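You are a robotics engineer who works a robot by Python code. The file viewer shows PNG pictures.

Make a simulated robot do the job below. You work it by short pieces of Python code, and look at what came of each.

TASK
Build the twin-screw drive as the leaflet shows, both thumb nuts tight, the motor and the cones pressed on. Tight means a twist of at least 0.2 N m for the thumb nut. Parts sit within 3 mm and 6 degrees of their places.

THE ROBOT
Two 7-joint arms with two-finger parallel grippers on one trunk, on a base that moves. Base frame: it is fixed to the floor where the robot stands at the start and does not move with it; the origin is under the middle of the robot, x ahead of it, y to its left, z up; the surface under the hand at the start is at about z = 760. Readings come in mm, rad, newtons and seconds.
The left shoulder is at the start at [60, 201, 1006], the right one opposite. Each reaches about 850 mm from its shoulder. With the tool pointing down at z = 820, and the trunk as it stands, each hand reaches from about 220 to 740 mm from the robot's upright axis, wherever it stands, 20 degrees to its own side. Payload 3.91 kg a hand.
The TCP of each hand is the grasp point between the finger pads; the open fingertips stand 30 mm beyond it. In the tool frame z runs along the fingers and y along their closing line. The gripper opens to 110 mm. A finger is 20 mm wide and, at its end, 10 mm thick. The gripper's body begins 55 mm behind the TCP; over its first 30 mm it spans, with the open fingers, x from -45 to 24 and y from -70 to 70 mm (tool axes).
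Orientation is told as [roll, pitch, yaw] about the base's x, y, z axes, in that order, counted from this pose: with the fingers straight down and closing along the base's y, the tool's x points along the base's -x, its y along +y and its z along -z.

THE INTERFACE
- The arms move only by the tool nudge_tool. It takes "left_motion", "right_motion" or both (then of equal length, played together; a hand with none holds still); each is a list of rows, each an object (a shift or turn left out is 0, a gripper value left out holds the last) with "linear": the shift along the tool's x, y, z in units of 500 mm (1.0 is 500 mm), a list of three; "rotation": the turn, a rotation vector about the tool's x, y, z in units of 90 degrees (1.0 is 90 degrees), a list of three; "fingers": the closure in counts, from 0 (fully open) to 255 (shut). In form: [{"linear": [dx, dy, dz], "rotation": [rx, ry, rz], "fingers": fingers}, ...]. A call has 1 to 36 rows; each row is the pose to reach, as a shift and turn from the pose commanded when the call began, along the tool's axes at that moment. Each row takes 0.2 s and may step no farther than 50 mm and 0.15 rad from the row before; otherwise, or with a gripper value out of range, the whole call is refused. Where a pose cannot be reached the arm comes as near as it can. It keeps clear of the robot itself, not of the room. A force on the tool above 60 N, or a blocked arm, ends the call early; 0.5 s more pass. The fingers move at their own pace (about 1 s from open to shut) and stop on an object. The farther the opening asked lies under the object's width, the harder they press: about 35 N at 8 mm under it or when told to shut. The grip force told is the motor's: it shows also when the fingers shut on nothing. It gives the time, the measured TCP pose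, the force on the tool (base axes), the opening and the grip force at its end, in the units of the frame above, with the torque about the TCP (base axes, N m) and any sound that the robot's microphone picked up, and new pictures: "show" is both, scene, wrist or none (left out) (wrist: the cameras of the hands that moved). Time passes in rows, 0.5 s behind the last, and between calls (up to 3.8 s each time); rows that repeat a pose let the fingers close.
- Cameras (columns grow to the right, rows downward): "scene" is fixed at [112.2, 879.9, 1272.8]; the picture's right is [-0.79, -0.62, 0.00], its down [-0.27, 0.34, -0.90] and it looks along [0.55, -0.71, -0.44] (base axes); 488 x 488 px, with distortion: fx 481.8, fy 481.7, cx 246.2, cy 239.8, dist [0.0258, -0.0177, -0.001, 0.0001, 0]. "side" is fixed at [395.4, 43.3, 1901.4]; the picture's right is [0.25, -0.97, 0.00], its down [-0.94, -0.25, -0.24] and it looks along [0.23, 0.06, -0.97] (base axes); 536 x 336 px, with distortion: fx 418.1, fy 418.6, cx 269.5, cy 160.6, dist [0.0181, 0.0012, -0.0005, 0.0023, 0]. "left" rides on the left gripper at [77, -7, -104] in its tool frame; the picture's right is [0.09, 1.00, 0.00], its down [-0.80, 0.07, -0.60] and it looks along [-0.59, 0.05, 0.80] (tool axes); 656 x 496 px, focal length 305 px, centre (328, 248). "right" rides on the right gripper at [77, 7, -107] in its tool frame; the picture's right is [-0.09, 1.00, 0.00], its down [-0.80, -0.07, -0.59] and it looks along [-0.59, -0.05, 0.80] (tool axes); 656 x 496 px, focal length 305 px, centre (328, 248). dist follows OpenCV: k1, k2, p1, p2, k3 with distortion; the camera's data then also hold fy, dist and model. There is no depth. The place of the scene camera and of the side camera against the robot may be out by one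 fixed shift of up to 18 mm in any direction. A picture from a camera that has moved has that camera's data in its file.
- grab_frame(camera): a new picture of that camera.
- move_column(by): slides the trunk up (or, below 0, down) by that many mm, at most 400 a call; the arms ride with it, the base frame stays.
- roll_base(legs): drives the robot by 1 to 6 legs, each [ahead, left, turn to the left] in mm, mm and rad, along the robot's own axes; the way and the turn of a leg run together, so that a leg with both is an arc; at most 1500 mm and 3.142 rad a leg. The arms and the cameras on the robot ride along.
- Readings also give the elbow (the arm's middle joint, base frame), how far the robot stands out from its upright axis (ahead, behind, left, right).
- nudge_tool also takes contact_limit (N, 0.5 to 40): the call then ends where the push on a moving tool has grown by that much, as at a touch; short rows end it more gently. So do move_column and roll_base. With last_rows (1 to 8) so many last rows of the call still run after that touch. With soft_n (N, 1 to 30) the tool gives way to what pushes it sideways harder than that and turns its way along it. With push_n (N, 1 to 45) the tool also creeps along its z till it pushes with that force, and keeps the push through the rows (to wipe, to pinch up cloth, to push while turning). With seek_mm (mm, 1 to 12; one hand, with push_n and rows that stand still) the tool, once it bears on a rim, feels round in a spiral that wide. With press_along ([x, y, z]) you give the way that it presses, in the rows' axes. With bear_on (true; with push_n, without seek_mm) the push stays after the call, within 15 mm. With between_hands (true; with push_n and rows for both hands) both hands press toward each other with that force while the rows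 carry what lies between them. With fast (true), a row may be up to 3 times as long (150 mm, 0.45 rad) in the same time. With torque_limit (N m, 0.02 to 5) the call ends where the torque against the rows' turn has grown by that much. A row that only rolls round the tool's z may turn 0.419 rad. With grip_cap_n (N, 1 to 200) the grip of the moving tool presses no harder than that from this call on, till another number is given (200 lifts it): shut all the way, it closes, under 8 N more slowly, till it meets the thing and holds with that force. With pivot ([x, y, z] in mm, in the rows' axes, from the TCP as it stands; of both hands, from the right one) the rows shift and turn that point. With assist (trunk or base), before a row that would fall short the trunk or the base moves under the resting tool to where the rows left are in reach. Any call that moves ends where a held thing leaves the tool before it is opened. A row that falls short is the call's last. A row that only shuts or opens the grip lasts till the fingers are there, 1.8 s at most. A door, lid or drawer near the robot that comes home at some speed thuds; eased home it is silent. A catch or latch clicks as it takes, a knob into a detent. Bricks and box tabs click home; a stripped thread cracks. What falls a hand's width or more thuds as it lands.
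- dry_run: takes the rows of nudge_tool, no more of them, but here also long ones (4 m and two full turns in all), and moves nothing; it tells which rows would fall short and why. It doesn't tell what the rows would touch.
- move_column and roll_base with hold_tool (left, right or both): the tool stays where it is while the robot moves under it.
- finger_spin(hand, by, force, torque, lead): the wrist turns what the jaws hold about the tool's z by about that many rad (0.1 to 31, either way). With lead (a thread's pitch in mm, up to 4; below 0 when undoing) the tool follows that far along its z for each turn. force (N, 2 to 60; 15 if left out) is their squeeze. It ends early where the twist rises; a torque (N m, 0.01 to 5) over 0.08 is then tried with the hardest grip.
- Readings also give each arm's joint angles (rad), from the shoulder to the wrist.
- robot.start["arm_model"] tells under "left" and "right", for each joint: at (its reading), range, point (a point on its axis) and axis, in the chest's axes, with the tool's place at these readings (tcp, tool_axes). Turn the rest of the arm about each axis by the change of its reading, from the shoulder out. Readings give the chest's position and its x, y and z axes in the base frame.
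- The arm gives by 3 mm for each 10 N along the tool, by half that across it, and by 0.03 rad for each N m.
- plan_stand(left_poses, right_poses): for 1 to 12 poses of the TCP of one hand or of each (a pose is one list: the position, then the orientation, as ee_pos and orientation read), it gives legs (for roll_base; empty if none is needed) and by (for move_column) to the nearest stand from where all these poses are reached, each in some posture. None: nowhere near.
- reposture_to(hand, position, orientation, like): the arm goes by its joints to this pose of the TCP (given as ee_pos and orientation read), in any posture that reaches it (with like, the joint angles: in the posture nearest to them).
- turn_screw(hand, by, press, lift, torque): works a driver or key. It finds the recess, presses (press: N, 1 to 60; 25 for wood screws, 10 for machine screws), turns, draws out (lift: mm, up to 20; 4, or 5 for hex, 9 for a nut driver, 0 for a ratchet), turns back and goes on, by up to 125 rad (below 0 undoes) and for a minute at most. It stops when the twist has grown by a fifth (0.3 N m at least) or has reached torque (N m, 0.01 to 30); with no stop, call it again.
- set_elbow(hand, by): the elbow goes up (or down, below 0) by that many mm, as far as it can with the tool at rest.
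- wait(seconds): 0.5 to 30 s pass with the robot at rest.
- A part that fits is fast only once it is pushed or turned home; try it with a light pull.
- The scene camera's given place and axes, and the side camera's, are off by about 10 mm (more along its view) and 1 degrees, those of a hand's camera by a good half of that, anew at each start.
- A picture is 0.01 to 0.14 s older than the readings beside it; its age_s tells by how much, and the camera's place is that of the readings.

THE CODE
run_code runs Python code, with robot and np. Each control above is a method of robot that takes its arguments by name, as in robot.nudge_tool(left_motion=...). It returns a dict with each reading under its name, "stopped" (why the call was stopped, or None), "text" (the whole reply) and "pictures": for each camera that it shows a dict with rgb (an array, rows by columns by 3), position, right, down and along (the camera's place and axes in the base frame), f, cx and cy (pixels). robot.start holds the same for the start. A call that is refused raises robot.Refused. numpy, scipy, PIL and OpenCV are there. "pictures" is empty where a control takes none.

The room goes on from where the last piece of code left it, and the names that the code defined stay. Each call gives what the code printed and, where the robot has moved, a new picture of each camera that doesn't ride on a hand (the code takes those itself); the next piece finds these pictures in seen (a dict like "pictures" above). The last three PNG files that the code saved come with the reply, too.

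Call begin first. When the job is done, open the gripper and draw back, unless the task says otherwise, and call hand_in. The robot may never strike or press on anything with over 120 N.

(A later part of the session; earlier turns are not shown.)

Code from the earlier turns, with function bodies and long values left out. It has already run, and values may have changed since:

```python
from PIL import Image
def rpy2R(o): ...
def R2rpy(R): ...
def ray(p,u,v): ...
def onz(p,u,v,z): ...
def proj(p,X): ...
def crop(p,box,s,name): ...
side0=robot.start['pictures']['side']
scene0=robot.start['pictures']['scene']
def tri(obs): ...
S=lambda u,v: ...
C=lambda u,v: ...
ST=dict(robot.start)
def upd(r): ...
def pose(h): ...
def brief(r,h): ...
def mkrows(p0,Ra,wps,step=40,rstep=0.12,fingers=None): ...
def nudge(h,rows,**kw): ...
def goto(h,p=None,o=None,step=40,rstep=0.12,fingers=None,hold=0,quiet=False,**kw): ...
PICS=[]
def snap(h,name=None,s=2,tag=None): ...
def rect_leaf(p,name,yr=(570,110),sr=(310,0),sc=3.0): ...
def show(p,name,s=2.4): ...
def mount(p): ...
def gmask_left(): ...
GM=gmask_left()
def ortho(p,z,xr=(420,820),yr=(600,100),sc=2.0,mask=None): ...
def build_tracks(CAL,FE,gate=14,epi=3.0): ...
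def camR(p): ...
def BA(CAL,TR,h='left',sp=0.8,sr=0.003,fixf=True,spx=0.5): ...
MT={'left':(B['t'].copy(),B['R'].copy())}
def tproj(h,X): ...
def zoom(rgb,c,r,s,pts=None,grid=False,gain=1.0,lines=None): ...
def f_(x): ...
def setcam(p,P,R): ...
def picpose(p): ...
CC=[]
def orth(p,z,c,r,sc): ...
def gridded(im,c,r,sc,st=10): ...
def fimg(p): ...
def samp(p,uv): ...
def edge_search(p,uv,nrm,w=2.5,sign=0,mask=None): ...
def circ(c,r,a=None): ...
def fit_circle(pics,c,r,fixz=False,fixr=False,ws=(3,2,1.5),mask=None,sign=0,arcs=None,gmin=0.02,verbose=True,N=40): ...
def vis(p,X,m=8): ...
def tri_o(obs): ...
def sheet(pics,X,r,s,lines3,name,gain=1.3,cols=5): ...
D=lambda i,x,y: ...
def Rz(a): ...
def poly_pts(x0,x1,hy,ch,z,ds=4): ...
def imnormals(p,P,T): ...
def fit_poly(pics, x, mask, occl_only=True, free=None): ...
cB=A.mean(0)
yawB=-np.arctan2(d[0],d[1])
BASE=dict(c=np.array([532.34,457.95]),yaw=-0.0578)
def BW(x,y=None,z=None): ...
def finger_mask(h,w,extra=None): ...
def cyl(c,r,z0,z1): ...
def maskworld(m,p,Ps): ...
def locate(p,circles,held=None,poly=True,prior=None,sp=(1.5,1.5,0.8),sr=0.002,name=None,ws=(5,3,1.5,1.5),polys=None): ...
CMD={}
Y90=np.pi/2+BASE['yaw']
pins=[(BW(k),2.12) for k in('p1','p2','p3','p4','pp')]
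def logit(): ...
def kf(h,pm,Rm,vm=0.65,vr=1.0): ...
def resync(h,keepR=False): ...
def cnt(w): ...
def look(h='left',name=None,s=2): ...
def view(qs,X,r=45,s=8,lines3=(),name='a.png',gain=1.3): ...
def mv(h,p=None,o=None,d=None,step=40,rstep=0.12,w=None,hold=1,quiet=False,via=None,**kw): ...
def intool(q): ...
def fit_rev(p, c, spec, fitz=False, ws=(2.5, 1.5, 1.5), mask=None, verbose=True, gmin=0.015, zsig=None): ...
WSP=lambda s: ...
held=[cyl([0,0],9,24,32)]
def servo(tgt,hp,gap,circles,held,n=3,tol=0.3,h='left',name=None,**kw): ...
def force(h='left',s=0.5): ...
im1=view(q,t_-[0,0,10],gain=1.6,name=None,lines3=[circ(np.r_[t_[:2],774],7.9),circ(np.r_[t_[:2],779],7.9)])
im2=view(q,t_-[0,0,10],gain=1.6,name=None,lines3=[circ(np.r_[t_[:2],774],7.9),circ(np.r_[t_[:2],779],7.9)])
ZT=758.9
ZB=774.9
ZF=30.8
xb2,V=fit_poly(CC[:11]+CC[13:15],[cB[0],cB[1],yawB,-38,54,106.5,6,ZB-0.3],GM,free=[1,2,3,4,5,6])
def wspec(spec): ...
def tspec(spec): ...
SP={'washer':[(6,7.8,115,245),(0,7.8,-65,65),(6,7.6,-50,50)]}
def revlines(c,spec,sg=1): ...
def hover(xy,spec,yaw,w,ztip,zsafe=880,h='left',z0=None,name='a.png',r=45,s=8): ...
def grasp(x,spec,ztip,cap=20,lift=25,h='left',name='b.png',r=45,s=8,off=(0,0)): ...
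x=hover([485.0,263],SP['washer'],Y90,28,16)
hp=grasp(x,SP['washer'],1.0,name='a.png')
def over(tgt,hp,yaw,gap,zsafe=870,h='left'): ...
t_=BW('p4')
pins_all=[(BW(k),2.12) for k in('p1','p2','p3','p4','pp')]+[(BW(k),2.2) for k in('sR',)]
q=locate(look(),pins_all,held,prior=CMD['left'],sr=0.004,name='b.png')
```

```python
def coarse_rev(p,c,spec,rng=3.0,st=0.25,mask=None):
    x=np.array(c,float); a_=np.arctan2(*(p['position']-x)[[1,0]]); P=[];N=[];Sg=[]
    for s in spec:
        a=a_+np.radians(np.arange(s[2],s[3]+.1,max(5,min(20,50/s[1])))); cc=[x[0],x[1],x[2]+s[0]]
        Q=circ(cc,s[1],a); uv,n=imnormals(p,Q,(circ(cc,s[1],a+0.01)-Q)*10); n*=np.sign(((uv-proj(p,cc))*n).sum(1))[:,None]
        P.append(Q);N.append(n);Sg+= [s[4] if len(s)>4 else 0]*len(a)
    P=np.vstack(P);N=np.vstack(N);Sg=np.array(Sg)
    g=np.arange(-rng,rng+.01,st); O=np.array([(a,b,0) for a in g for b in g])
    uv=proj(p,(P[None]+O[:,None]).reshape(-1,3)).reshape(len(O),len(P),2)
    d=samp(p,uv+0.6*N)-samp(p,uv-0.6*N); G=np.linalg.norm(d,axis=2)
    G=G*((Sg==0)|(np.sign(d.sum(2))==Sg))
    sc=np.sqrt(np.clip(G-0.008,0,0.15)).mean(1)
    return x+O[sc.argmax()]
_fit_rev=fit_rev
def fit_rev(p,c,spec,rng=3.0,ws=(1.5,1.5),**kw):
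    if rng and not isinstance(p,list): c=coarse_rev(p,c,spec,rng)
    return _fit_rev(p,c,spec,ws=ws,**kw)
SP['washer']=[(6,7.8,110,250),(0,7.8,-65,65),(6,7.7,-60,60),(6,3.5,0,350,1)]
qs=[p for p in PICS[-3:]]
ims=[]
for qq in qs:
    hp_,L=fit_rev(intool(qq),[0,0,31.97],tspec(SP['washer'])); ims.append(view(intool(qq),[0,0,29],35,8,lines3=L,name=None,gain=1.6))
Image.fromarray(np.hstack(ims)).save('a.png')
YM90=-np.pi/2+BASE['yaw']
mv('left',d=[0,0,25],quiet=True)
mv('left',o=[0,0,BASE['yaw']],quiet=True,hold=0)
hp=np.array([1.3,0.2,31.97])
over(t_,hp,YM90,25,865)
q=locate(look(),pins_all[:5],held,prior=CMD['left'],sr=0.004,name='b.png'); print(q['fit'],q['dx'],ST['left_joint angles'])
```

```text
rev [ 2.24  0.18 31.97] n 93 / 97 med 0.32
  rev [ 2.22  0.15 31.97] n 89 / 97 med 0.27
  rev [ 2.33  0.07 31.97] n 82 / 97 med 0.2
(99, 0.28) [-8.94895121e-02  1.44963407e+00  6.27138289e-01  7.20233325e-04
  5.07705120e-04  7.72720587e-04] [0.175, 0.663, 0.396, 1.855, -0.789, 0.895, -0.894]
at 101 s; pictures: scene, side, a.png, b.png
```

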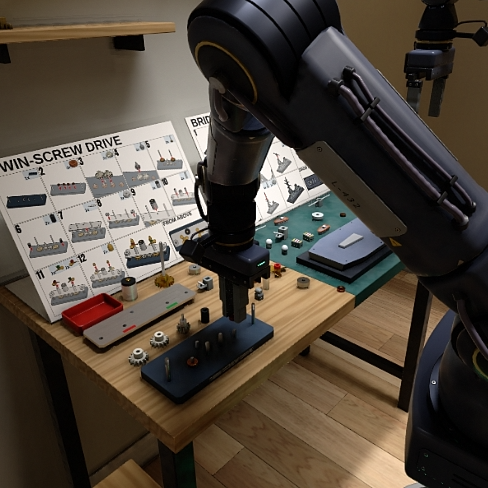

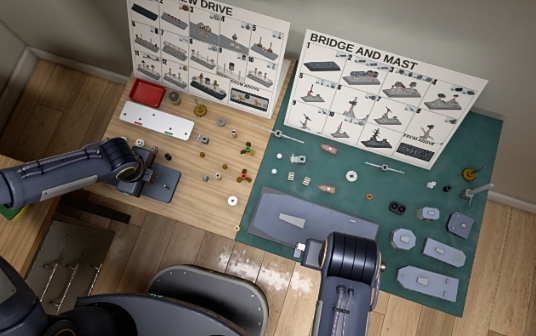

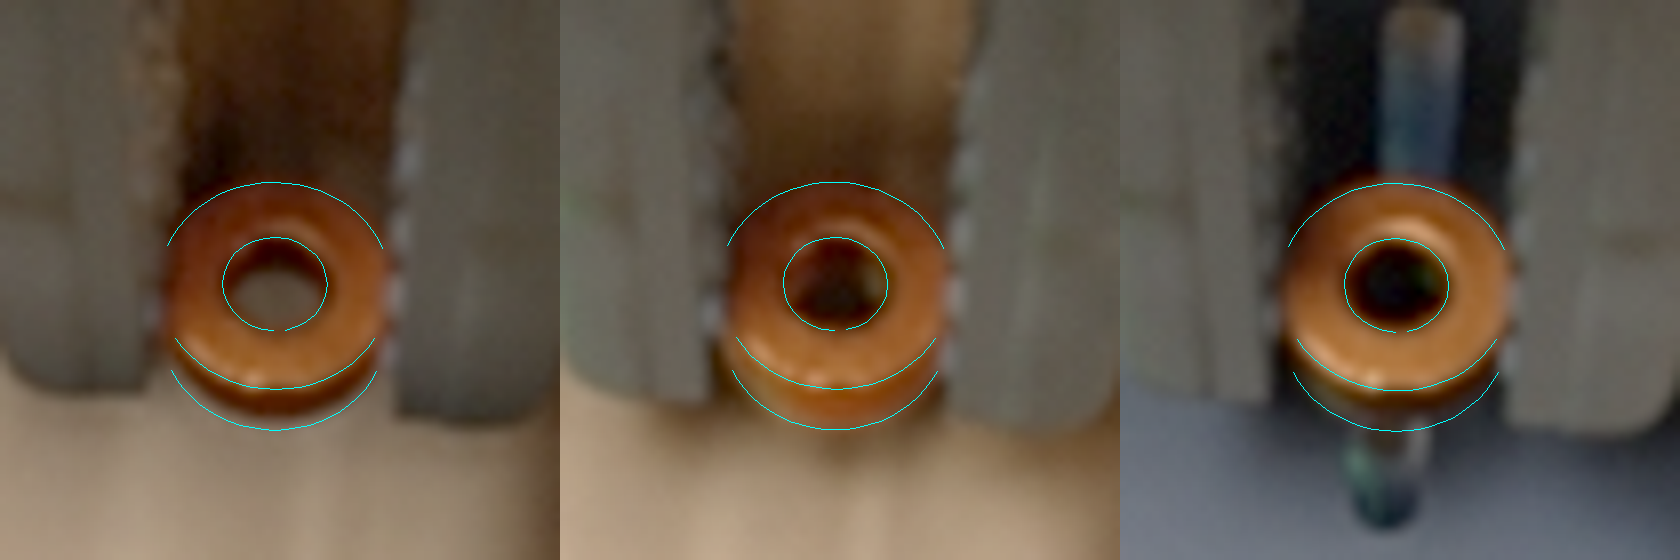

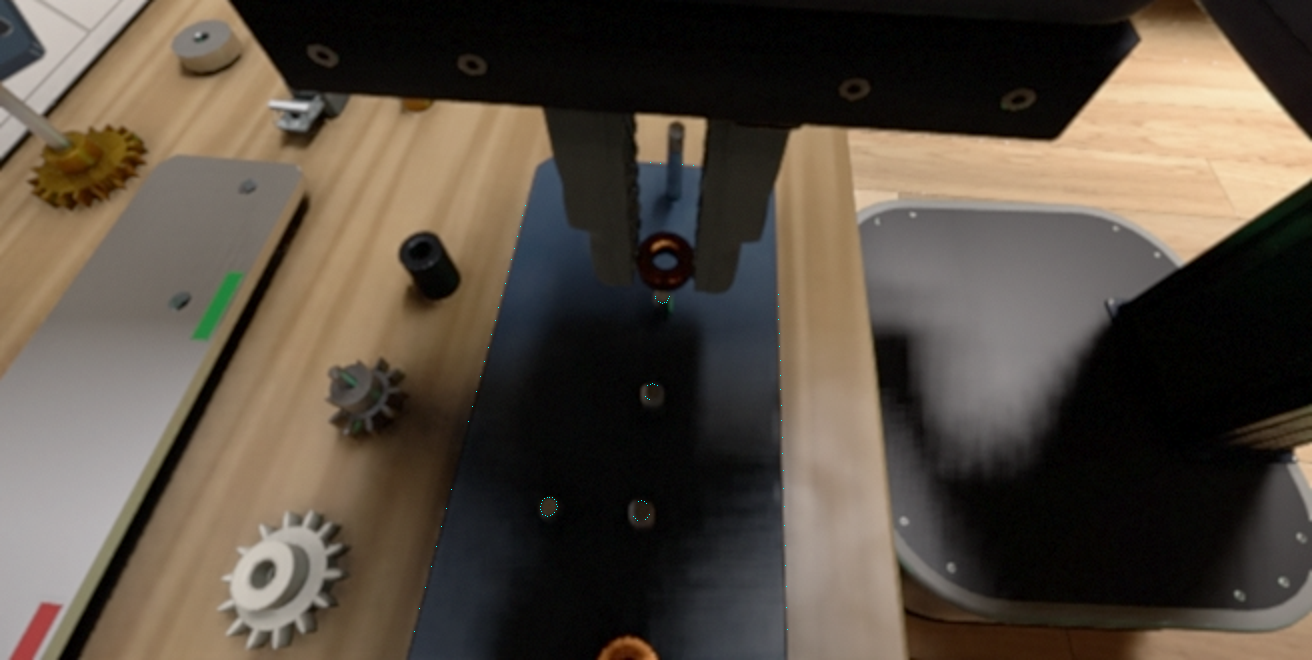

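```python
mv('left',d=[0,0,25],quiet=True)
mv('left',o=[0,0,BASE['yaw']],quiet=True,hold=0)
hp=np.array([1.5,0.15,31.97])
over(t_,hp,Y90,22,865)
def lower(zgoal,h='left',lim=4.5,tries=8,step=1.5,extra=1.5,give=0.5,ok=1.2):
    # zgoal: expected TCP z when seated
    last=None
    for i in range(tries):
        z=CMD[h][0][2]; d=zgoal-extra-z
        if d>-0.3: break
        n=min(-d,34*step)
        r=mv(h,d=[0,0,-n],step=step,contact_limit=lim,hold=0,quiet=True)
        if r['stopped']: mv(h,d=[0,0,-0.8],quiet=True,hold=0)
        F,T=force(h); zr=ST[h+'_ee_pos'][2]
        print(' lower: z',zr,'to go',round(zr-zgoal,1),'F',F,'stop' if r['stopped'] else '', 'w',ST[h+'_width'])
        if r['stopped'] and "row's line" not in r['stopped']: print(r['stopped']); return False
        if zr-zgoal<ok: return True
        if r['stopped']:
            f=F[:2]; nf=np.linalg.norm(f)
            if nf>1.2: mv(h,d=np.r_[f/nf*give,0.8],quiet=True,hold=0)
            elif last is not None and last-zr<0.8: 
                mv(h,d=[0,0,1],quiet=True,hold=0); return False
            last=zr
    return ST[h+'_ee_pos'][2]-zgoal<ok
cs=[(BW(k),2.12) for k in('p3','p4')]+[(BW('sR'),2.2)]
q=servo(t_,hp,3,cs,held,n=4,name='b.png')
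ok=lower(ZB+hp[2]); print(ok)
q=locate(look(),cs[2:],held,prior=CMD['left'],sr=0.004); print(q['P'],q['P']+q['Rt']@hp-t_)
view(intool(q),[0,0,35],gain=1.6,name='a.png');
```

```text
servo err [ -0.69   0.13 -18.26] (76, 0.17) dx [ 0.55 -0.06 -0.37] tilt [0.002  0.0026 1.513 ]
 servo err [-0.17  0.04 -0.3 ] (70, 0.16) dx [ 0.79  0.07 -0.14] tilt [0.0029 0.0031 1.5117]
 lower: z 806.7 to go -0.2 F [-1.2 -1.5  0.6] stop w 14.9
True
[529.97350024 413.83207567 807.64526867] [ -0.05812771   0.28648539 -11.02229248]
at 114 s; pictures: scene, side, b.png, a.png
```

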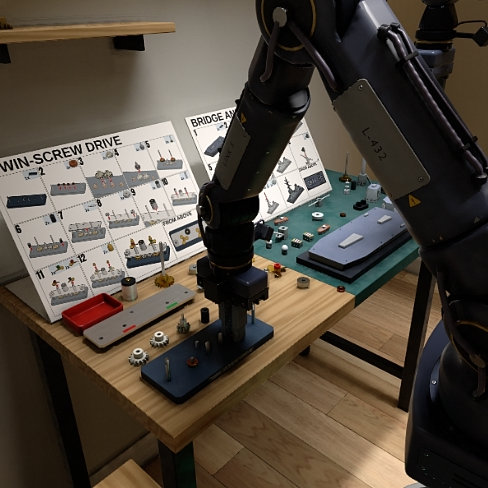

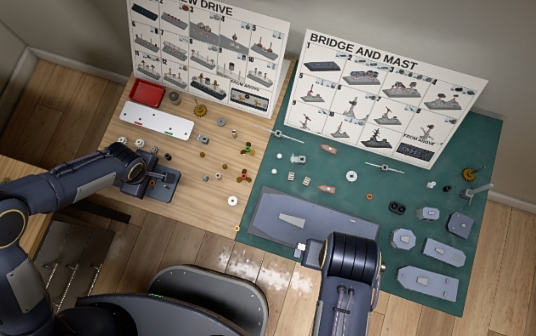

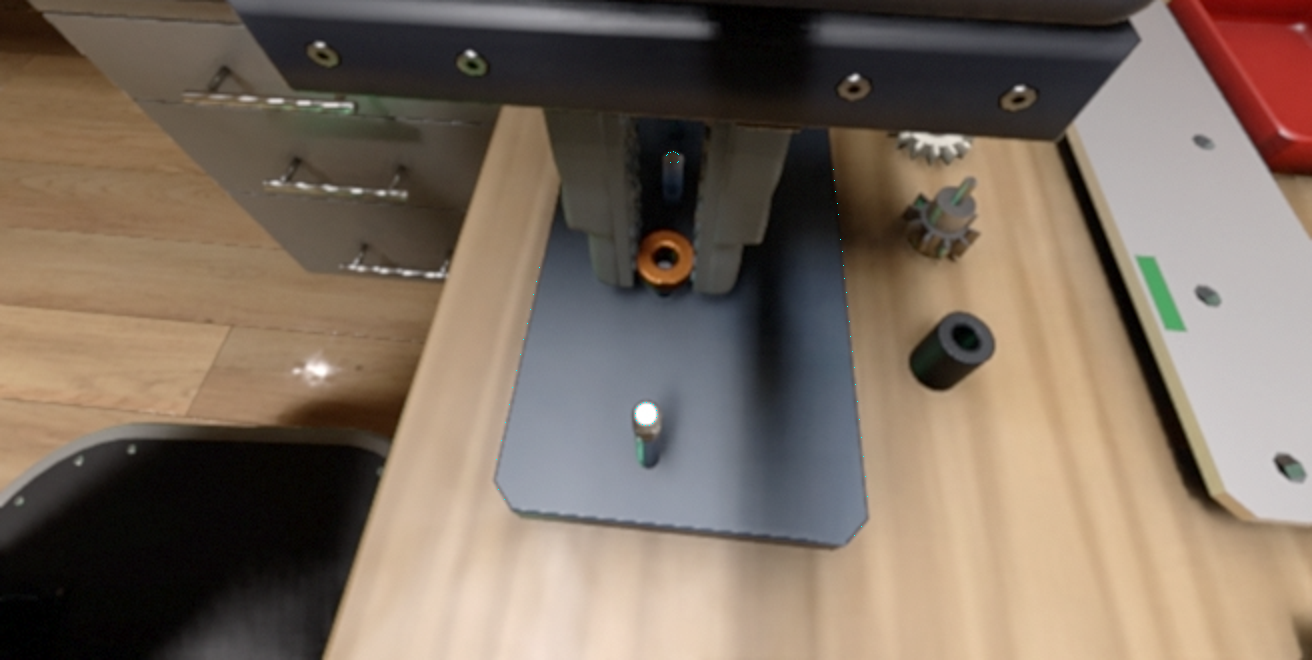

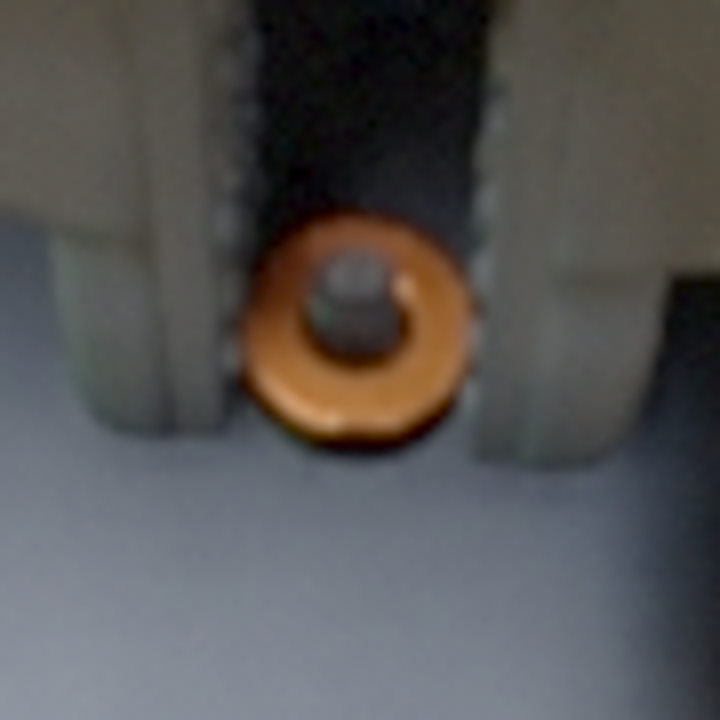

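```python
def release(w,up=60,h='left',back=0.7):
    mv(h,d=[0,0,back],quiet=True,hold=0)
    mv(h,w=w,hold=3)
    mv(h,d=[0,0,up],step=12,quiet=True,hold=0)
release(24)
SP['washer']=[(5.2,7.8,110,250),(0.4,7.7,-65,65),(5.2,7.5,-60,60),(5.0,3.4,0,350,1)]
def hover(xy,spec,yaw,w,ztip,zsafe=880,h='left',z0=None,name='a.png',r=45,s=8,rng=3.5):
    z0=ZT if z0 is None else z0
    p0=CMD[h][0]; zs=max(zsafe,ztip+z0+ZF)
    if p0[2]<zs-1: mv(h,[p0[0],p0[1],zs],quiet=True,hold=0)
    mv(h,[xy[0],xy[1],zs],[0,0,yaw],w=w,quiet=True)
    mv(h,[xy[0],xy[1],z0+ZF+ztip],[0,0,yaw],step=25,hold=2)
    q=look(h)
    x,L=fit_rev(q,[xy[0],xy[1],z0],spec,rng=rng,mask=finger_mask(h,q['w']))
    view(q,x+[0,0,spec[0][0]/2],r,s,lines3=L,name=name,gain=1.5)
    return x
x=hover([471.5,159.7],SP['washer'],Y90,28,16)
show(PICS[-1],'b.png',2)
```

```text
left pos [530.1, 413.7, 806.7] ori [0.004, 0.001, 1.511] F [0.7, -0.2, 0.2] T [0.0, 0.01, 0.0] w 23.6 ff 0.1 stop None
left pos [472.4, 157.7, 805.3] ori [-0.004, 0.001, 1.513] F [0.3, -0.1, 0.3] T [0.01, -0.01, -0.01] w 27.9 ff 0.1 stop None
  rev [471.74 160.13 758.9 ] n 88 / 96 med 0.29
at 121 s; pictures: scene, side, a.png, b.png
```

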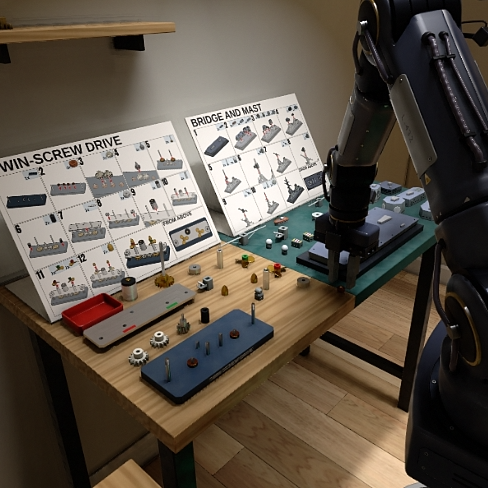

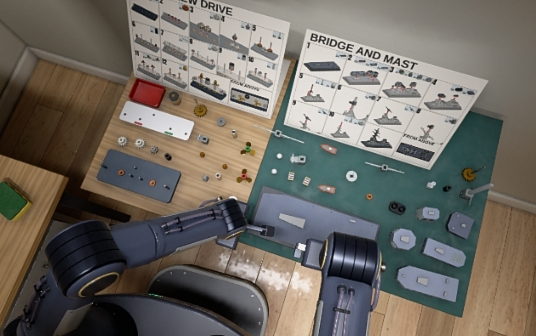

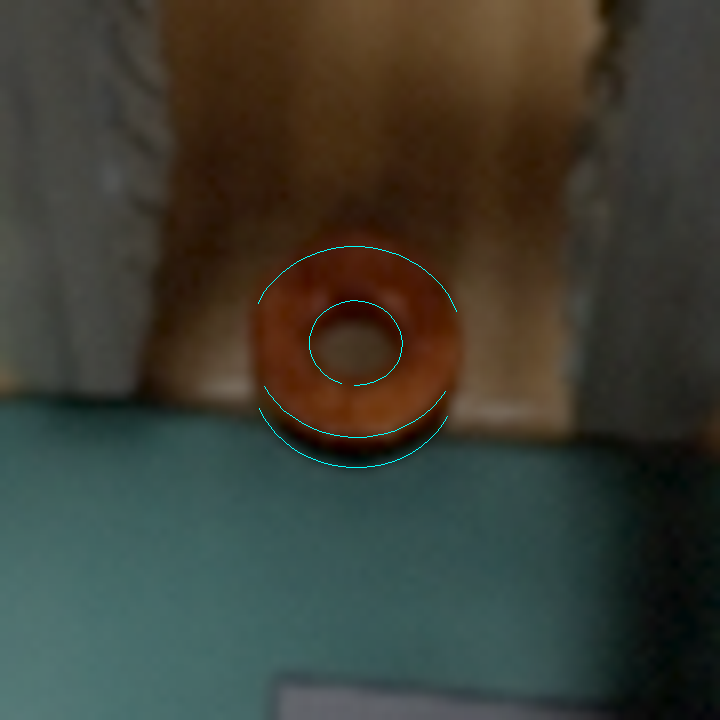

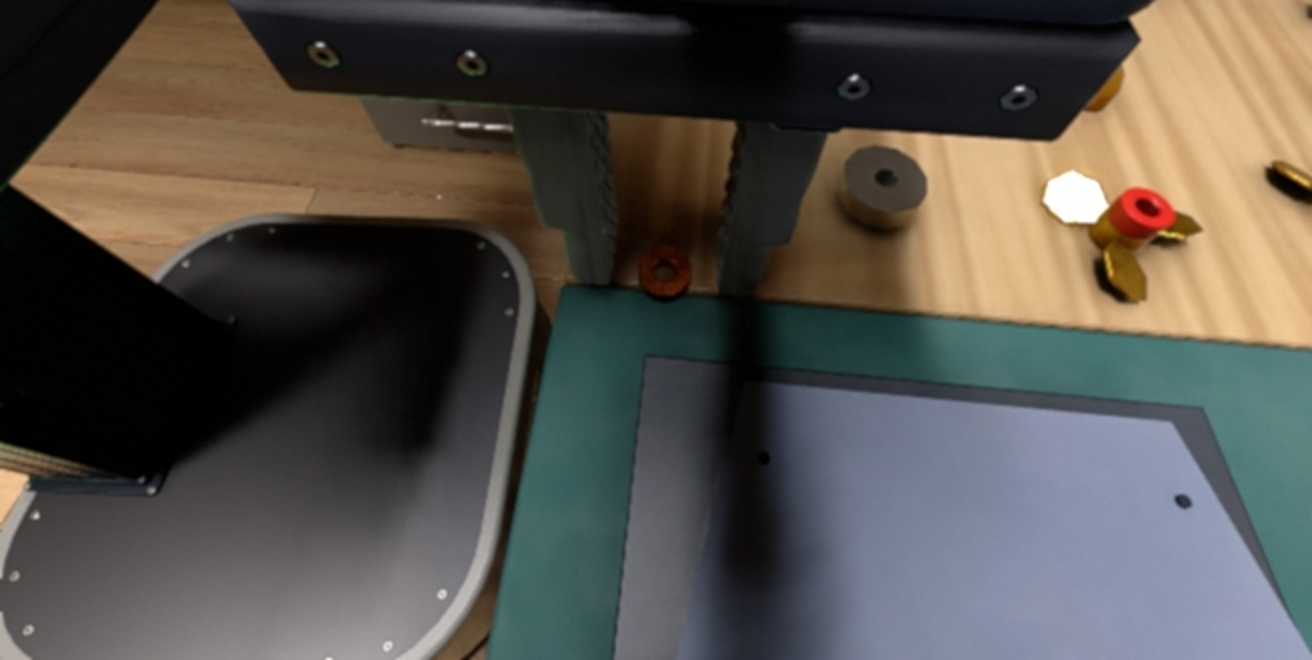

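```python
def grasp(x,spec,ztip,cap=20,lift=25,h='left',name='b.png',r=45,s=8,off=(0,0),fix=0.7):
    p0,R=CMD[h]; tz=x[2]+ZF+ztip; o=R@np.array([off[0],off[1],0])
    mv(h,[x[0]-o[0],x[1]-o[1],p0[2]],quiet=True,hold=0)
    r_=mv(h,[x[0]-o[0],x[1]-o[1],tz],step=5,contact_limit=5,hold=1)
    assert not r_['stopped']
    for it in range(2):
        q0=look(h); h0,_=fit_rev(intool(q0),[off[0],off[1],q0['P'][2]-x[2]],tspec(spec)); e=h0[:2]-off
        if np.abs(e).max()<fix or np.abs(e).max()>2.9: break
        mv(h,d=R@np.r_[e*0.9,0],quiet=True)
    mv(h,w=0,hold=3,grip_cap_n=cap)
    q1=look(h); zb=(q0['P'][2]+q1['P'][2])/2-x[2]
    hp1,L1=fit_rev(intool(q1),[off[0],off[1],zb],tspec(spec))
    mv(h,d=[0,0,lift],step=8)
    q2=look(h); hp2,L2=fit_rev(intool(q2),hp1,tspec(spec),rng=1.5)
    c=[0,0,zb-spec[0][0]/2]
    Image.fromarray(np.hstack([view(intool(q1),c,r,s,lines3=L1,name=None,gain=1.6),view(intool(q2),c,r,s,lines3=L2,name=None,gain=1.6)])).save(name)
    return (hp1+hp2)/2
hp=grasp(x,SP['washer'],1.2,name='a.png'); print(hp)
t_=BW('p3'); over(t_,hp,Y90,22,880)
cs=[(BW(k),2.12) for k in('p2','p3','p4','pp')]+[(BW('sR'),2.2)]
q=servo(t_,hp,3,cs,held,n=4,name='b.png')
hp2,L=fit_rev(intool(q),hp,tspec(SP['washer'])); view(intool(q),[0,0,35],gain=1.6,name='c.png',lines3=L);
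```

```text
left pos [473.6, 159.9, 792.0] ori [-0.004, 0.001, 1.513] F [-0.3, 0.4, 0.9] T [0.01, 0.01, 0.01] w 27.9 ff 0.1 stop None
  rev [ 0.92  1.92 32.23] n 88 / 96 med 0.36
  rev [-0.21 -0.53 32.23] n 88 / 96 med 0.19
left pos [470.4, 159.3, 791.2] ori [-0.004, 0.002, 1.513] F [-0.7, 0.4, 1.8] T [0.03, 0.0, -0.01] w 14.9 ff 20.8 stop None
  rev [-0.38  0.13 32.22] n 89 / 96 med 0.39
left pos [471.1, 159.7, 816.8] ori [-0.004, 0.002, 1.513] F [0.6, 0.2, 0.1] T [0.01, 0.02, 0.02] w 14.9 ff 20.7 stop None
  rev [-4.900e-01 -2.000e-02  3.222e+01] n 75 / 96 med 0.42
[-0.43689154  0.05679831 32.22246507]
 servo err [  0.36  -1.12 -20.97] (108, 0.15) dx [0.01 0.71 1.13] tilt [-2.3000e-03 -1.2000e-03  1.5145e+00]
 servo err [-0.5   0.31  1.04] (103, 0.15) dx [0.25 0.16 0.03] tilt [-1.200e-03  1.800e-03  1.514e+00]
 servo err [-0.56 -0.13 -0.12] (105, 0.13) dx [0.61 0.24 0.02] tilt [-0.0023  0.0017  1.5136]
 servo err [-0.56 -0.12 -0.13] (103, 0.13) dx [0.95 0.25 0.04] tilt [-1.7000e-03  1.4000e-03  1.5131e+00]
  rev [-4.900e-01 -2.000e-02  3.222e+01] n 78 / 96 med 0.37
at 133 s; pictures: scene, side, a.png, b.png, c.png
```

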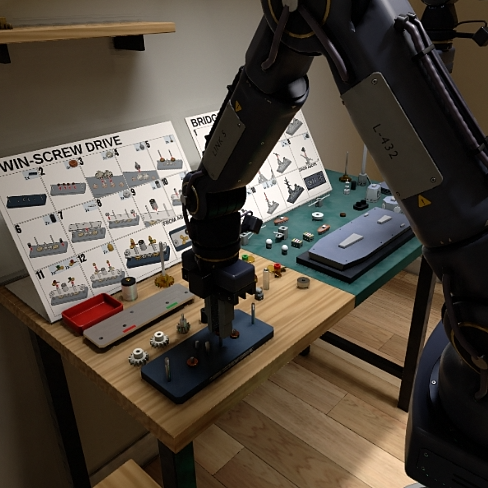

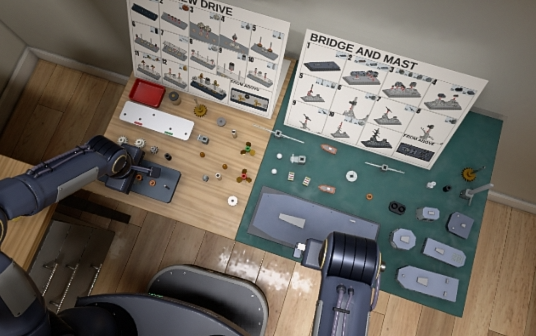

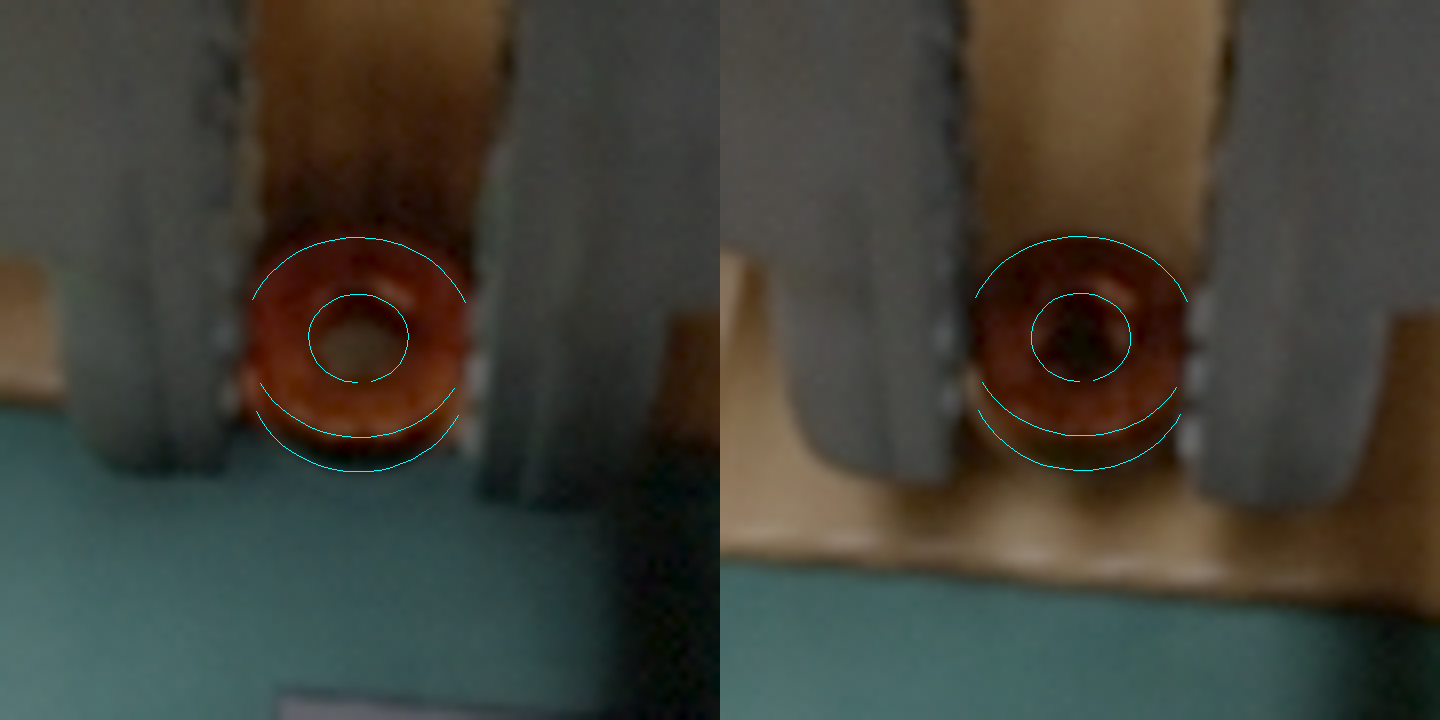

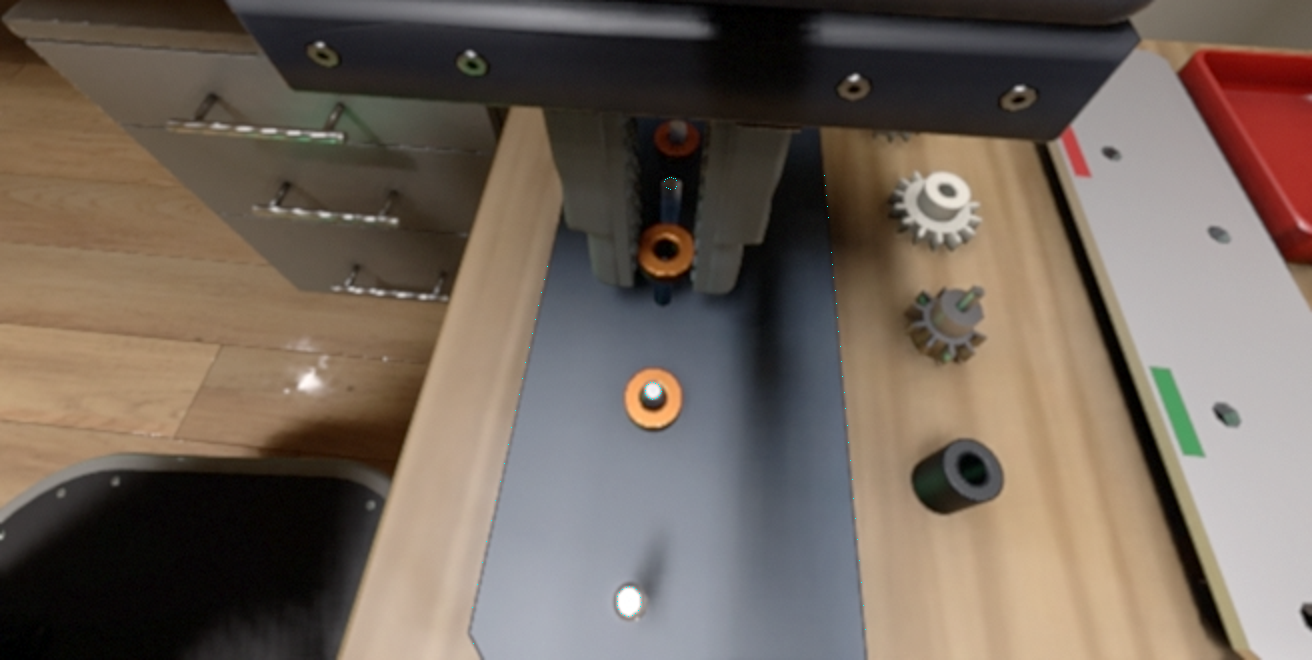

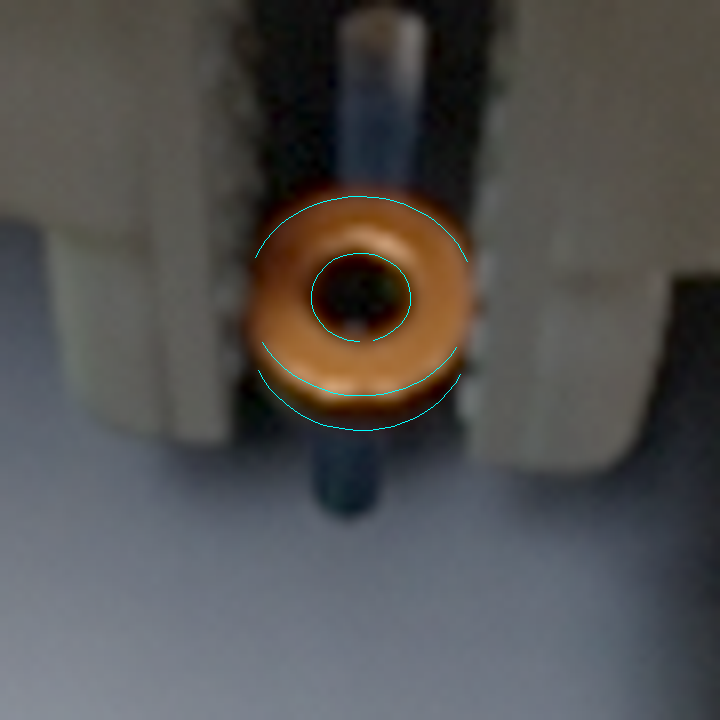

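```python
def servo(tgt,hp,gap,circles,held,n=8,tol=0.35,h='left',name=None,dz=4,g=0.8,**kw):
    for i in range(n):
        q=locate(look(h),circles,held,prior=CMD[h],sr=0.004,name=name,**kw)
        X=q['P']+q['Rt']@hp; e=np.r_[tgt[:2],tgt[2]+gap]-X
        print(' servo err',e.round(2),q['fit'],'dx',q['dx'][:3].round(2),'tilt',(R2rpy(q['Rt'])).round(4))
        assert np.linalg.norm(e[:2])<6
        if (np.linalg.norm(e[:2])<tol and e[2]>-1.5) or i==n-1: break
        ez=min(e[2],0) if e[2]<1.5 else e[2]
        if ez<-dz: ez=-dz if ez>-2.5*dz else ez+2*dz
        mv(h,d=[g*e[0],g*e[1],ez],step=6,quiet=True)
    return q
q=servo(t_,hp,3,cs,held,n=4)
ok=lower(ZB+hp[2]); print(ok)
q=locate(look(),cs[2:],held,prior=CMD['left'],sr=0.004); print(q['P'],q['P']+q['Rt']@hp-t_)
view(intool(q),[0,0,35],gain=1.6,name='a.png');
```

```text
servo err [-0.23  0.83  0.05] (105, 0.14) dx [ 0.92 -0.54  0.05] tilt [-1.5000e-03  2.0000e-03  1.5127e+00]
 servo err [ 0.42 -0.52  0.71] (105, 0.15) dx [ 0.43  0.1  -0.51] tilt [-1.2000e-03  1.5000e-03  1.5134e+00]
 servo err [0.38 0.3  0.44] (107, 0.15) dx [ 0.32 -0.15 -0.22] tilt [-1.100e-03  2.000e-03  1.513e+00]
 servo err [-0.7  -0.05  0.58] (102, 0.13) dx [ 1.   -0.09 -0.33] tilt [-1.6000e-03  1.5000e-03  1.5132e+00]
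 lower: z 807.5 to go 0.4 F [-0.8 -1.6  3. ]  w 14.9
True
[531.26638468 442.97634934 807.67081901] [ -0.25845106  -0.64451077 -21.45272896]
at 139 s; pictures: scene, side, a.png
```

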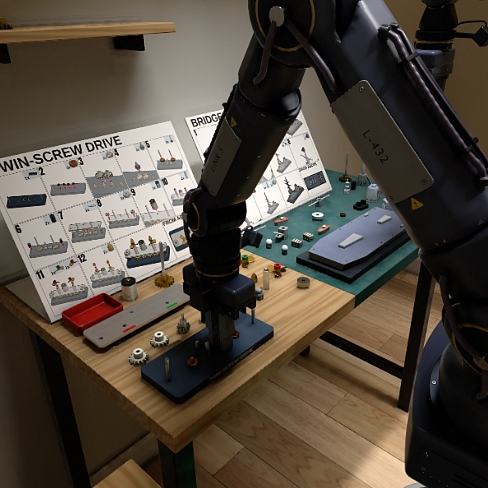

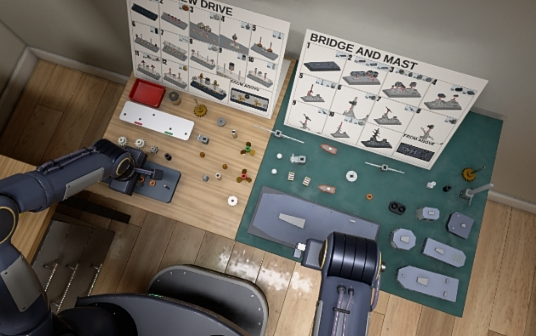

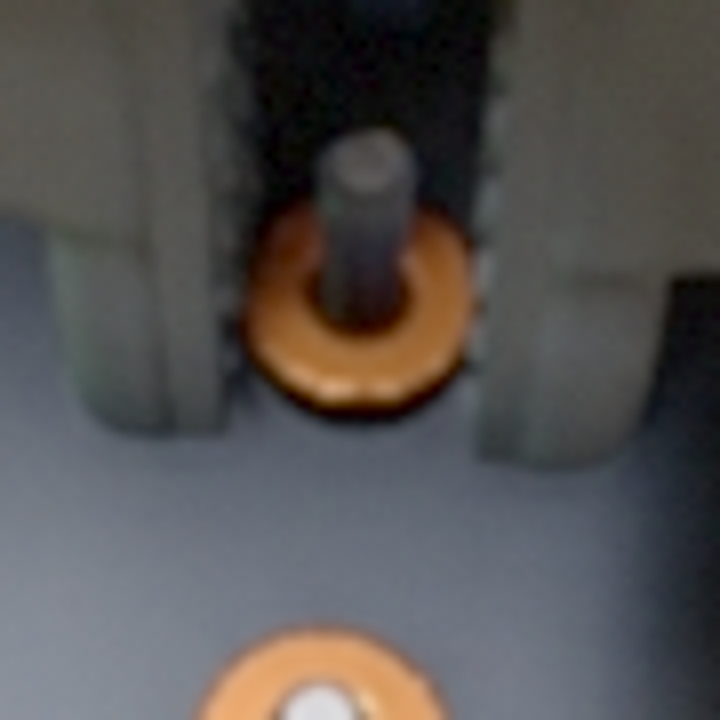

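```python
release(24)
mv('left',[531,440,980],w=30)
q=look(name='b.png')
for uv in [(440,283),(487,296),(402,408),(473,206)]: print(onz(scene0,*uv,0).round())
for uv in [(535,215),(535,335),(490,198)]: print(onz(side0,*uv,0).round())
print(tri([S(1420,612),C(1088,405)]))
crop(robot.grab_frame(camera='scene')['pictures']['scene'],(300,110,488,260),7,'a.png')
```

```text
left pos [530.0, 442.8, 807.5] ori [-0.003, 0.002, 1.513] F [-0.6, -0.8, -0.2] T [0.0, -0.02, -0.03] w 24.0 ff 0.1 stop None
left pos [530.7, 438.6, 981.9] ori [-0.003, 0.002, 1.513] F [-0.3, -0.2, -0.1] T [-0.01, 0.03, 0.04] w 29.8 ff 0.0 stop None
[  643. -1400.     0.]
[  423. -1416.     0.]
[ 465. -459.    0.]
[  810. -2602.     0.]
[  908. -1054.     0.]
[  403. -1104.     0.]
[ 934. -852.    0.]
(array([ 696.8, -406. ,  940.5]), array([0.3, 0.3]))
at 143 s; pictures: scene, side, b.png, a.png
```

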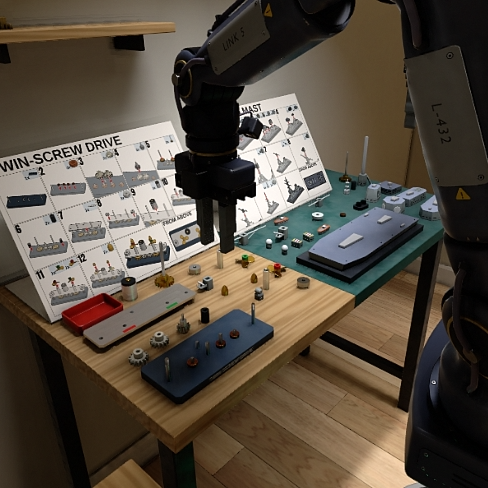

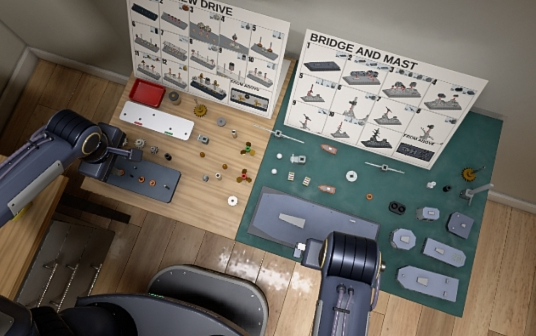

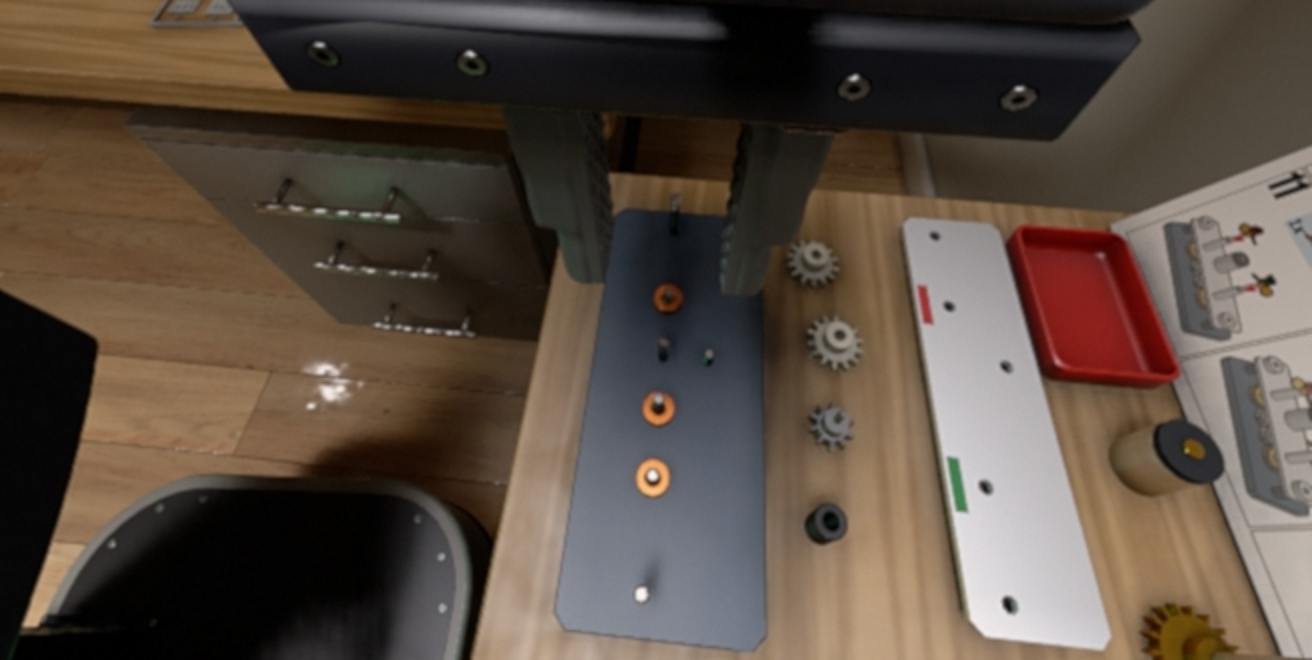

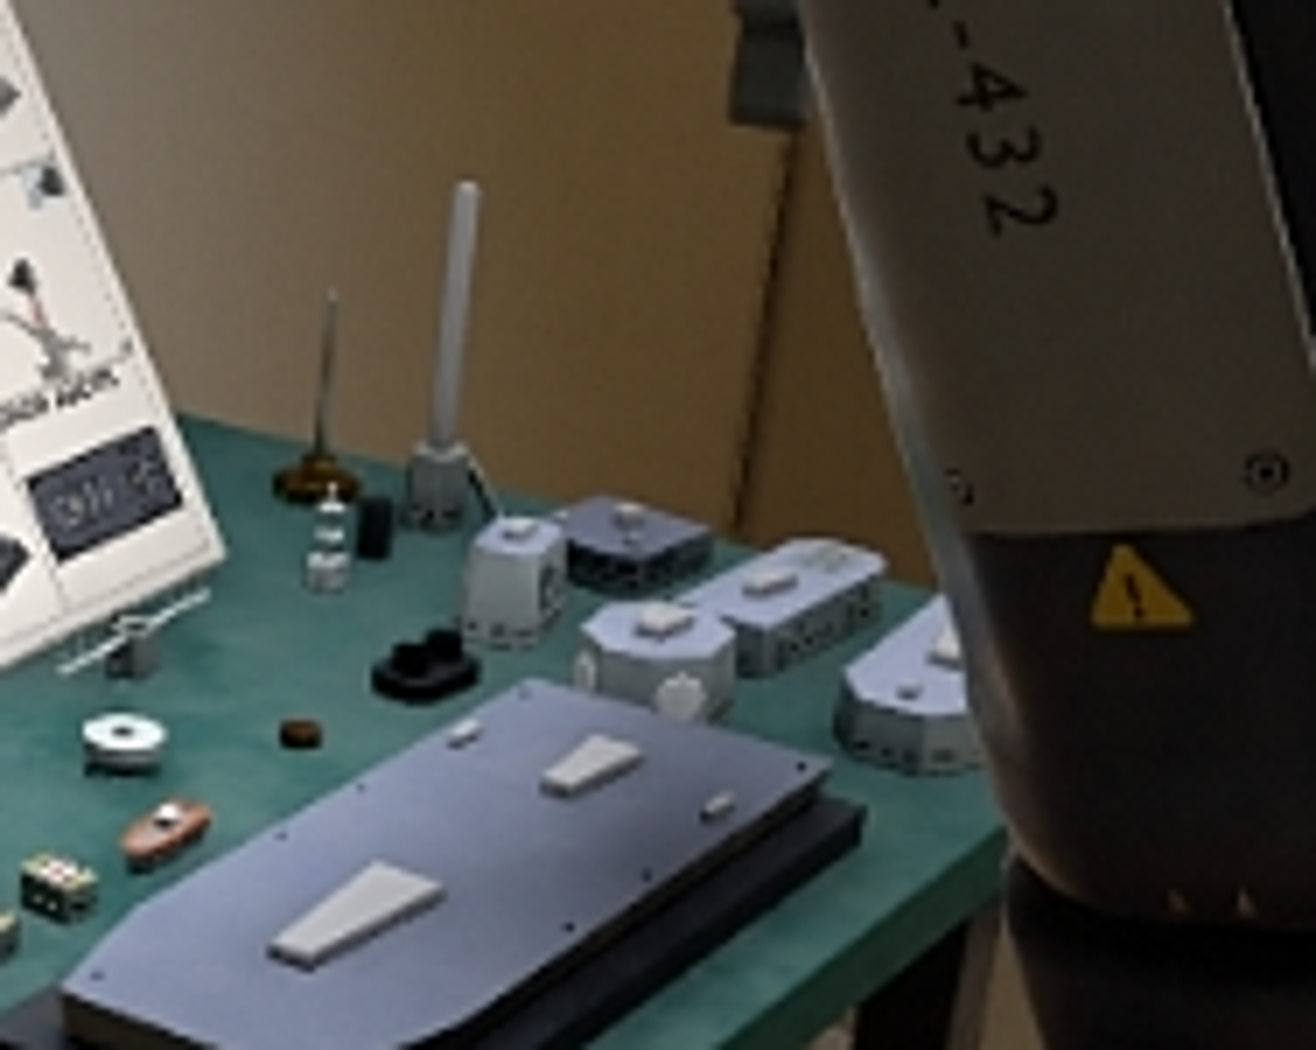

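```python
def drive(x,y,hd=0.0):
    x0,y0,h0=ST['robot x, y, heading']; d=Rz(-h0)@np.array([x-x0,y-y0,0])
    legs=[[float(d[0]),float(d[1]),0.0]]
    if abs(hd-h0)>0.02: legs.append([0,0,float(hd-h0)])
    r=upd(robot.roll_base(legs=legs)); resync('left'); resync('right'); print('base',r['robot x, y, heading'],r['stopped'],r['left_ee_pos'],r['left_orientation']); return r
mv('left',[531,400,1000],[0,0,0])
drive(65,-255)
mv('left',[630,-175,940],[0,0,0],w=110); qA=look(name='a.png',s=2.4)
mv('left',[640,-250,1000],[0,0,0],quiet=True)
mv('left',[670,-370,1000],[0,0,0]); qB=look(name='b.png',s=2.4)
mv('left',[740,-400,1000],[0,0,0]); qC=look(name='c.png',s=2.4)
```

```text
left pos [530.4, 397.8, 997.9] ori [-0.002, 0.002, -0.004] F [-0.4, 0.4, 0.3] T [0.03, 0.02, 0.0] w 29.8 ff 0.2 stop None
base [68.6, -264.8, 0.006] None [520.8, -105.3, 1000.0] [0.003, 0.005, 0.009]
left pos [629.1, -175.9, 941.7] ori [-0.004, 0.001, 0.004] F [-0.3, -0.6, 0.6] T [0.04, 0.01, 0.02] w 110.0 ff 0.1 stop None
left pos [668.9, -369.8, 998.9] ori [0.0, -0.004, -0.005] F [-0.6, -0.6, 0.1] T [-0.01, -0.01, -0.02] w 110.0 ff 0.1 stop None
OFF TARGET [ 740. -400. 1000.] [ 668.8 -370.1  998.7]
time_s: 154.4
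left_ee_pos: [668.8, -370.1, 998.7]
left_orientation: [0.004, -0.003, -0.005]
left_contact_force: [0.3, 1.3, 0.1]
left_torque: [-0.02, 0.0, 0.01]
left_width: 110.0
left_finger_force: 0.1
left_joint angles: [-0.595, 1.431, 0.035, 0.038, -0.339, 1.857, 0.524]
left_elbow: [407.5, -215.9, 1113.6]
left hand out of reach, approached as far as the arm can: row 1 (row 1: joint 4 at its end (1 is at the shoulder); short by 39.0 mm and 0.0 rad)
right_ee_pos: [432.4, -564.5, 1079.7]
right_orientation: [-0.001, 0.002, 0.008]
right_contact_force: [0.3, -0.3, -0.6]
right_torque: [-0.01, 0.01, 0.0]
right_width: 110.2
right_finger_force: 0.1
right_joint angles: [-0.119, -0.04, -0.115, 1.738, -0.358, 1.452, 0.047]
right_elbow: [120.3, -580.1, 1324.2]
left joints allow a turn about the tool's z of: [3.491, -2.443]
trunk travel left (down, up): [-451.0, 139.0]
robot x, y, heading: [68.6, -264.7, 0.006]
stands out: [647.0, 287.0, 296.0, 382.0]
chest position: [74.3, -263.0, 1006.7]
chest axes: [[1.0, 0.0085, -0.0019], [-0.0085, 1.0, 0.0012], [0.0019, -0.0012, 1.0]]
left pos [668.8, -370.1, 998.7] ori [0.004, -0.003, -0.005] F [0.3, 1.3, 0.1] T [-0.02, 0.0, 0.01] w 110.0 ff 0.1 stop None
at 154 s; pictures: scene, side, a.png, b.png, c.png
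```

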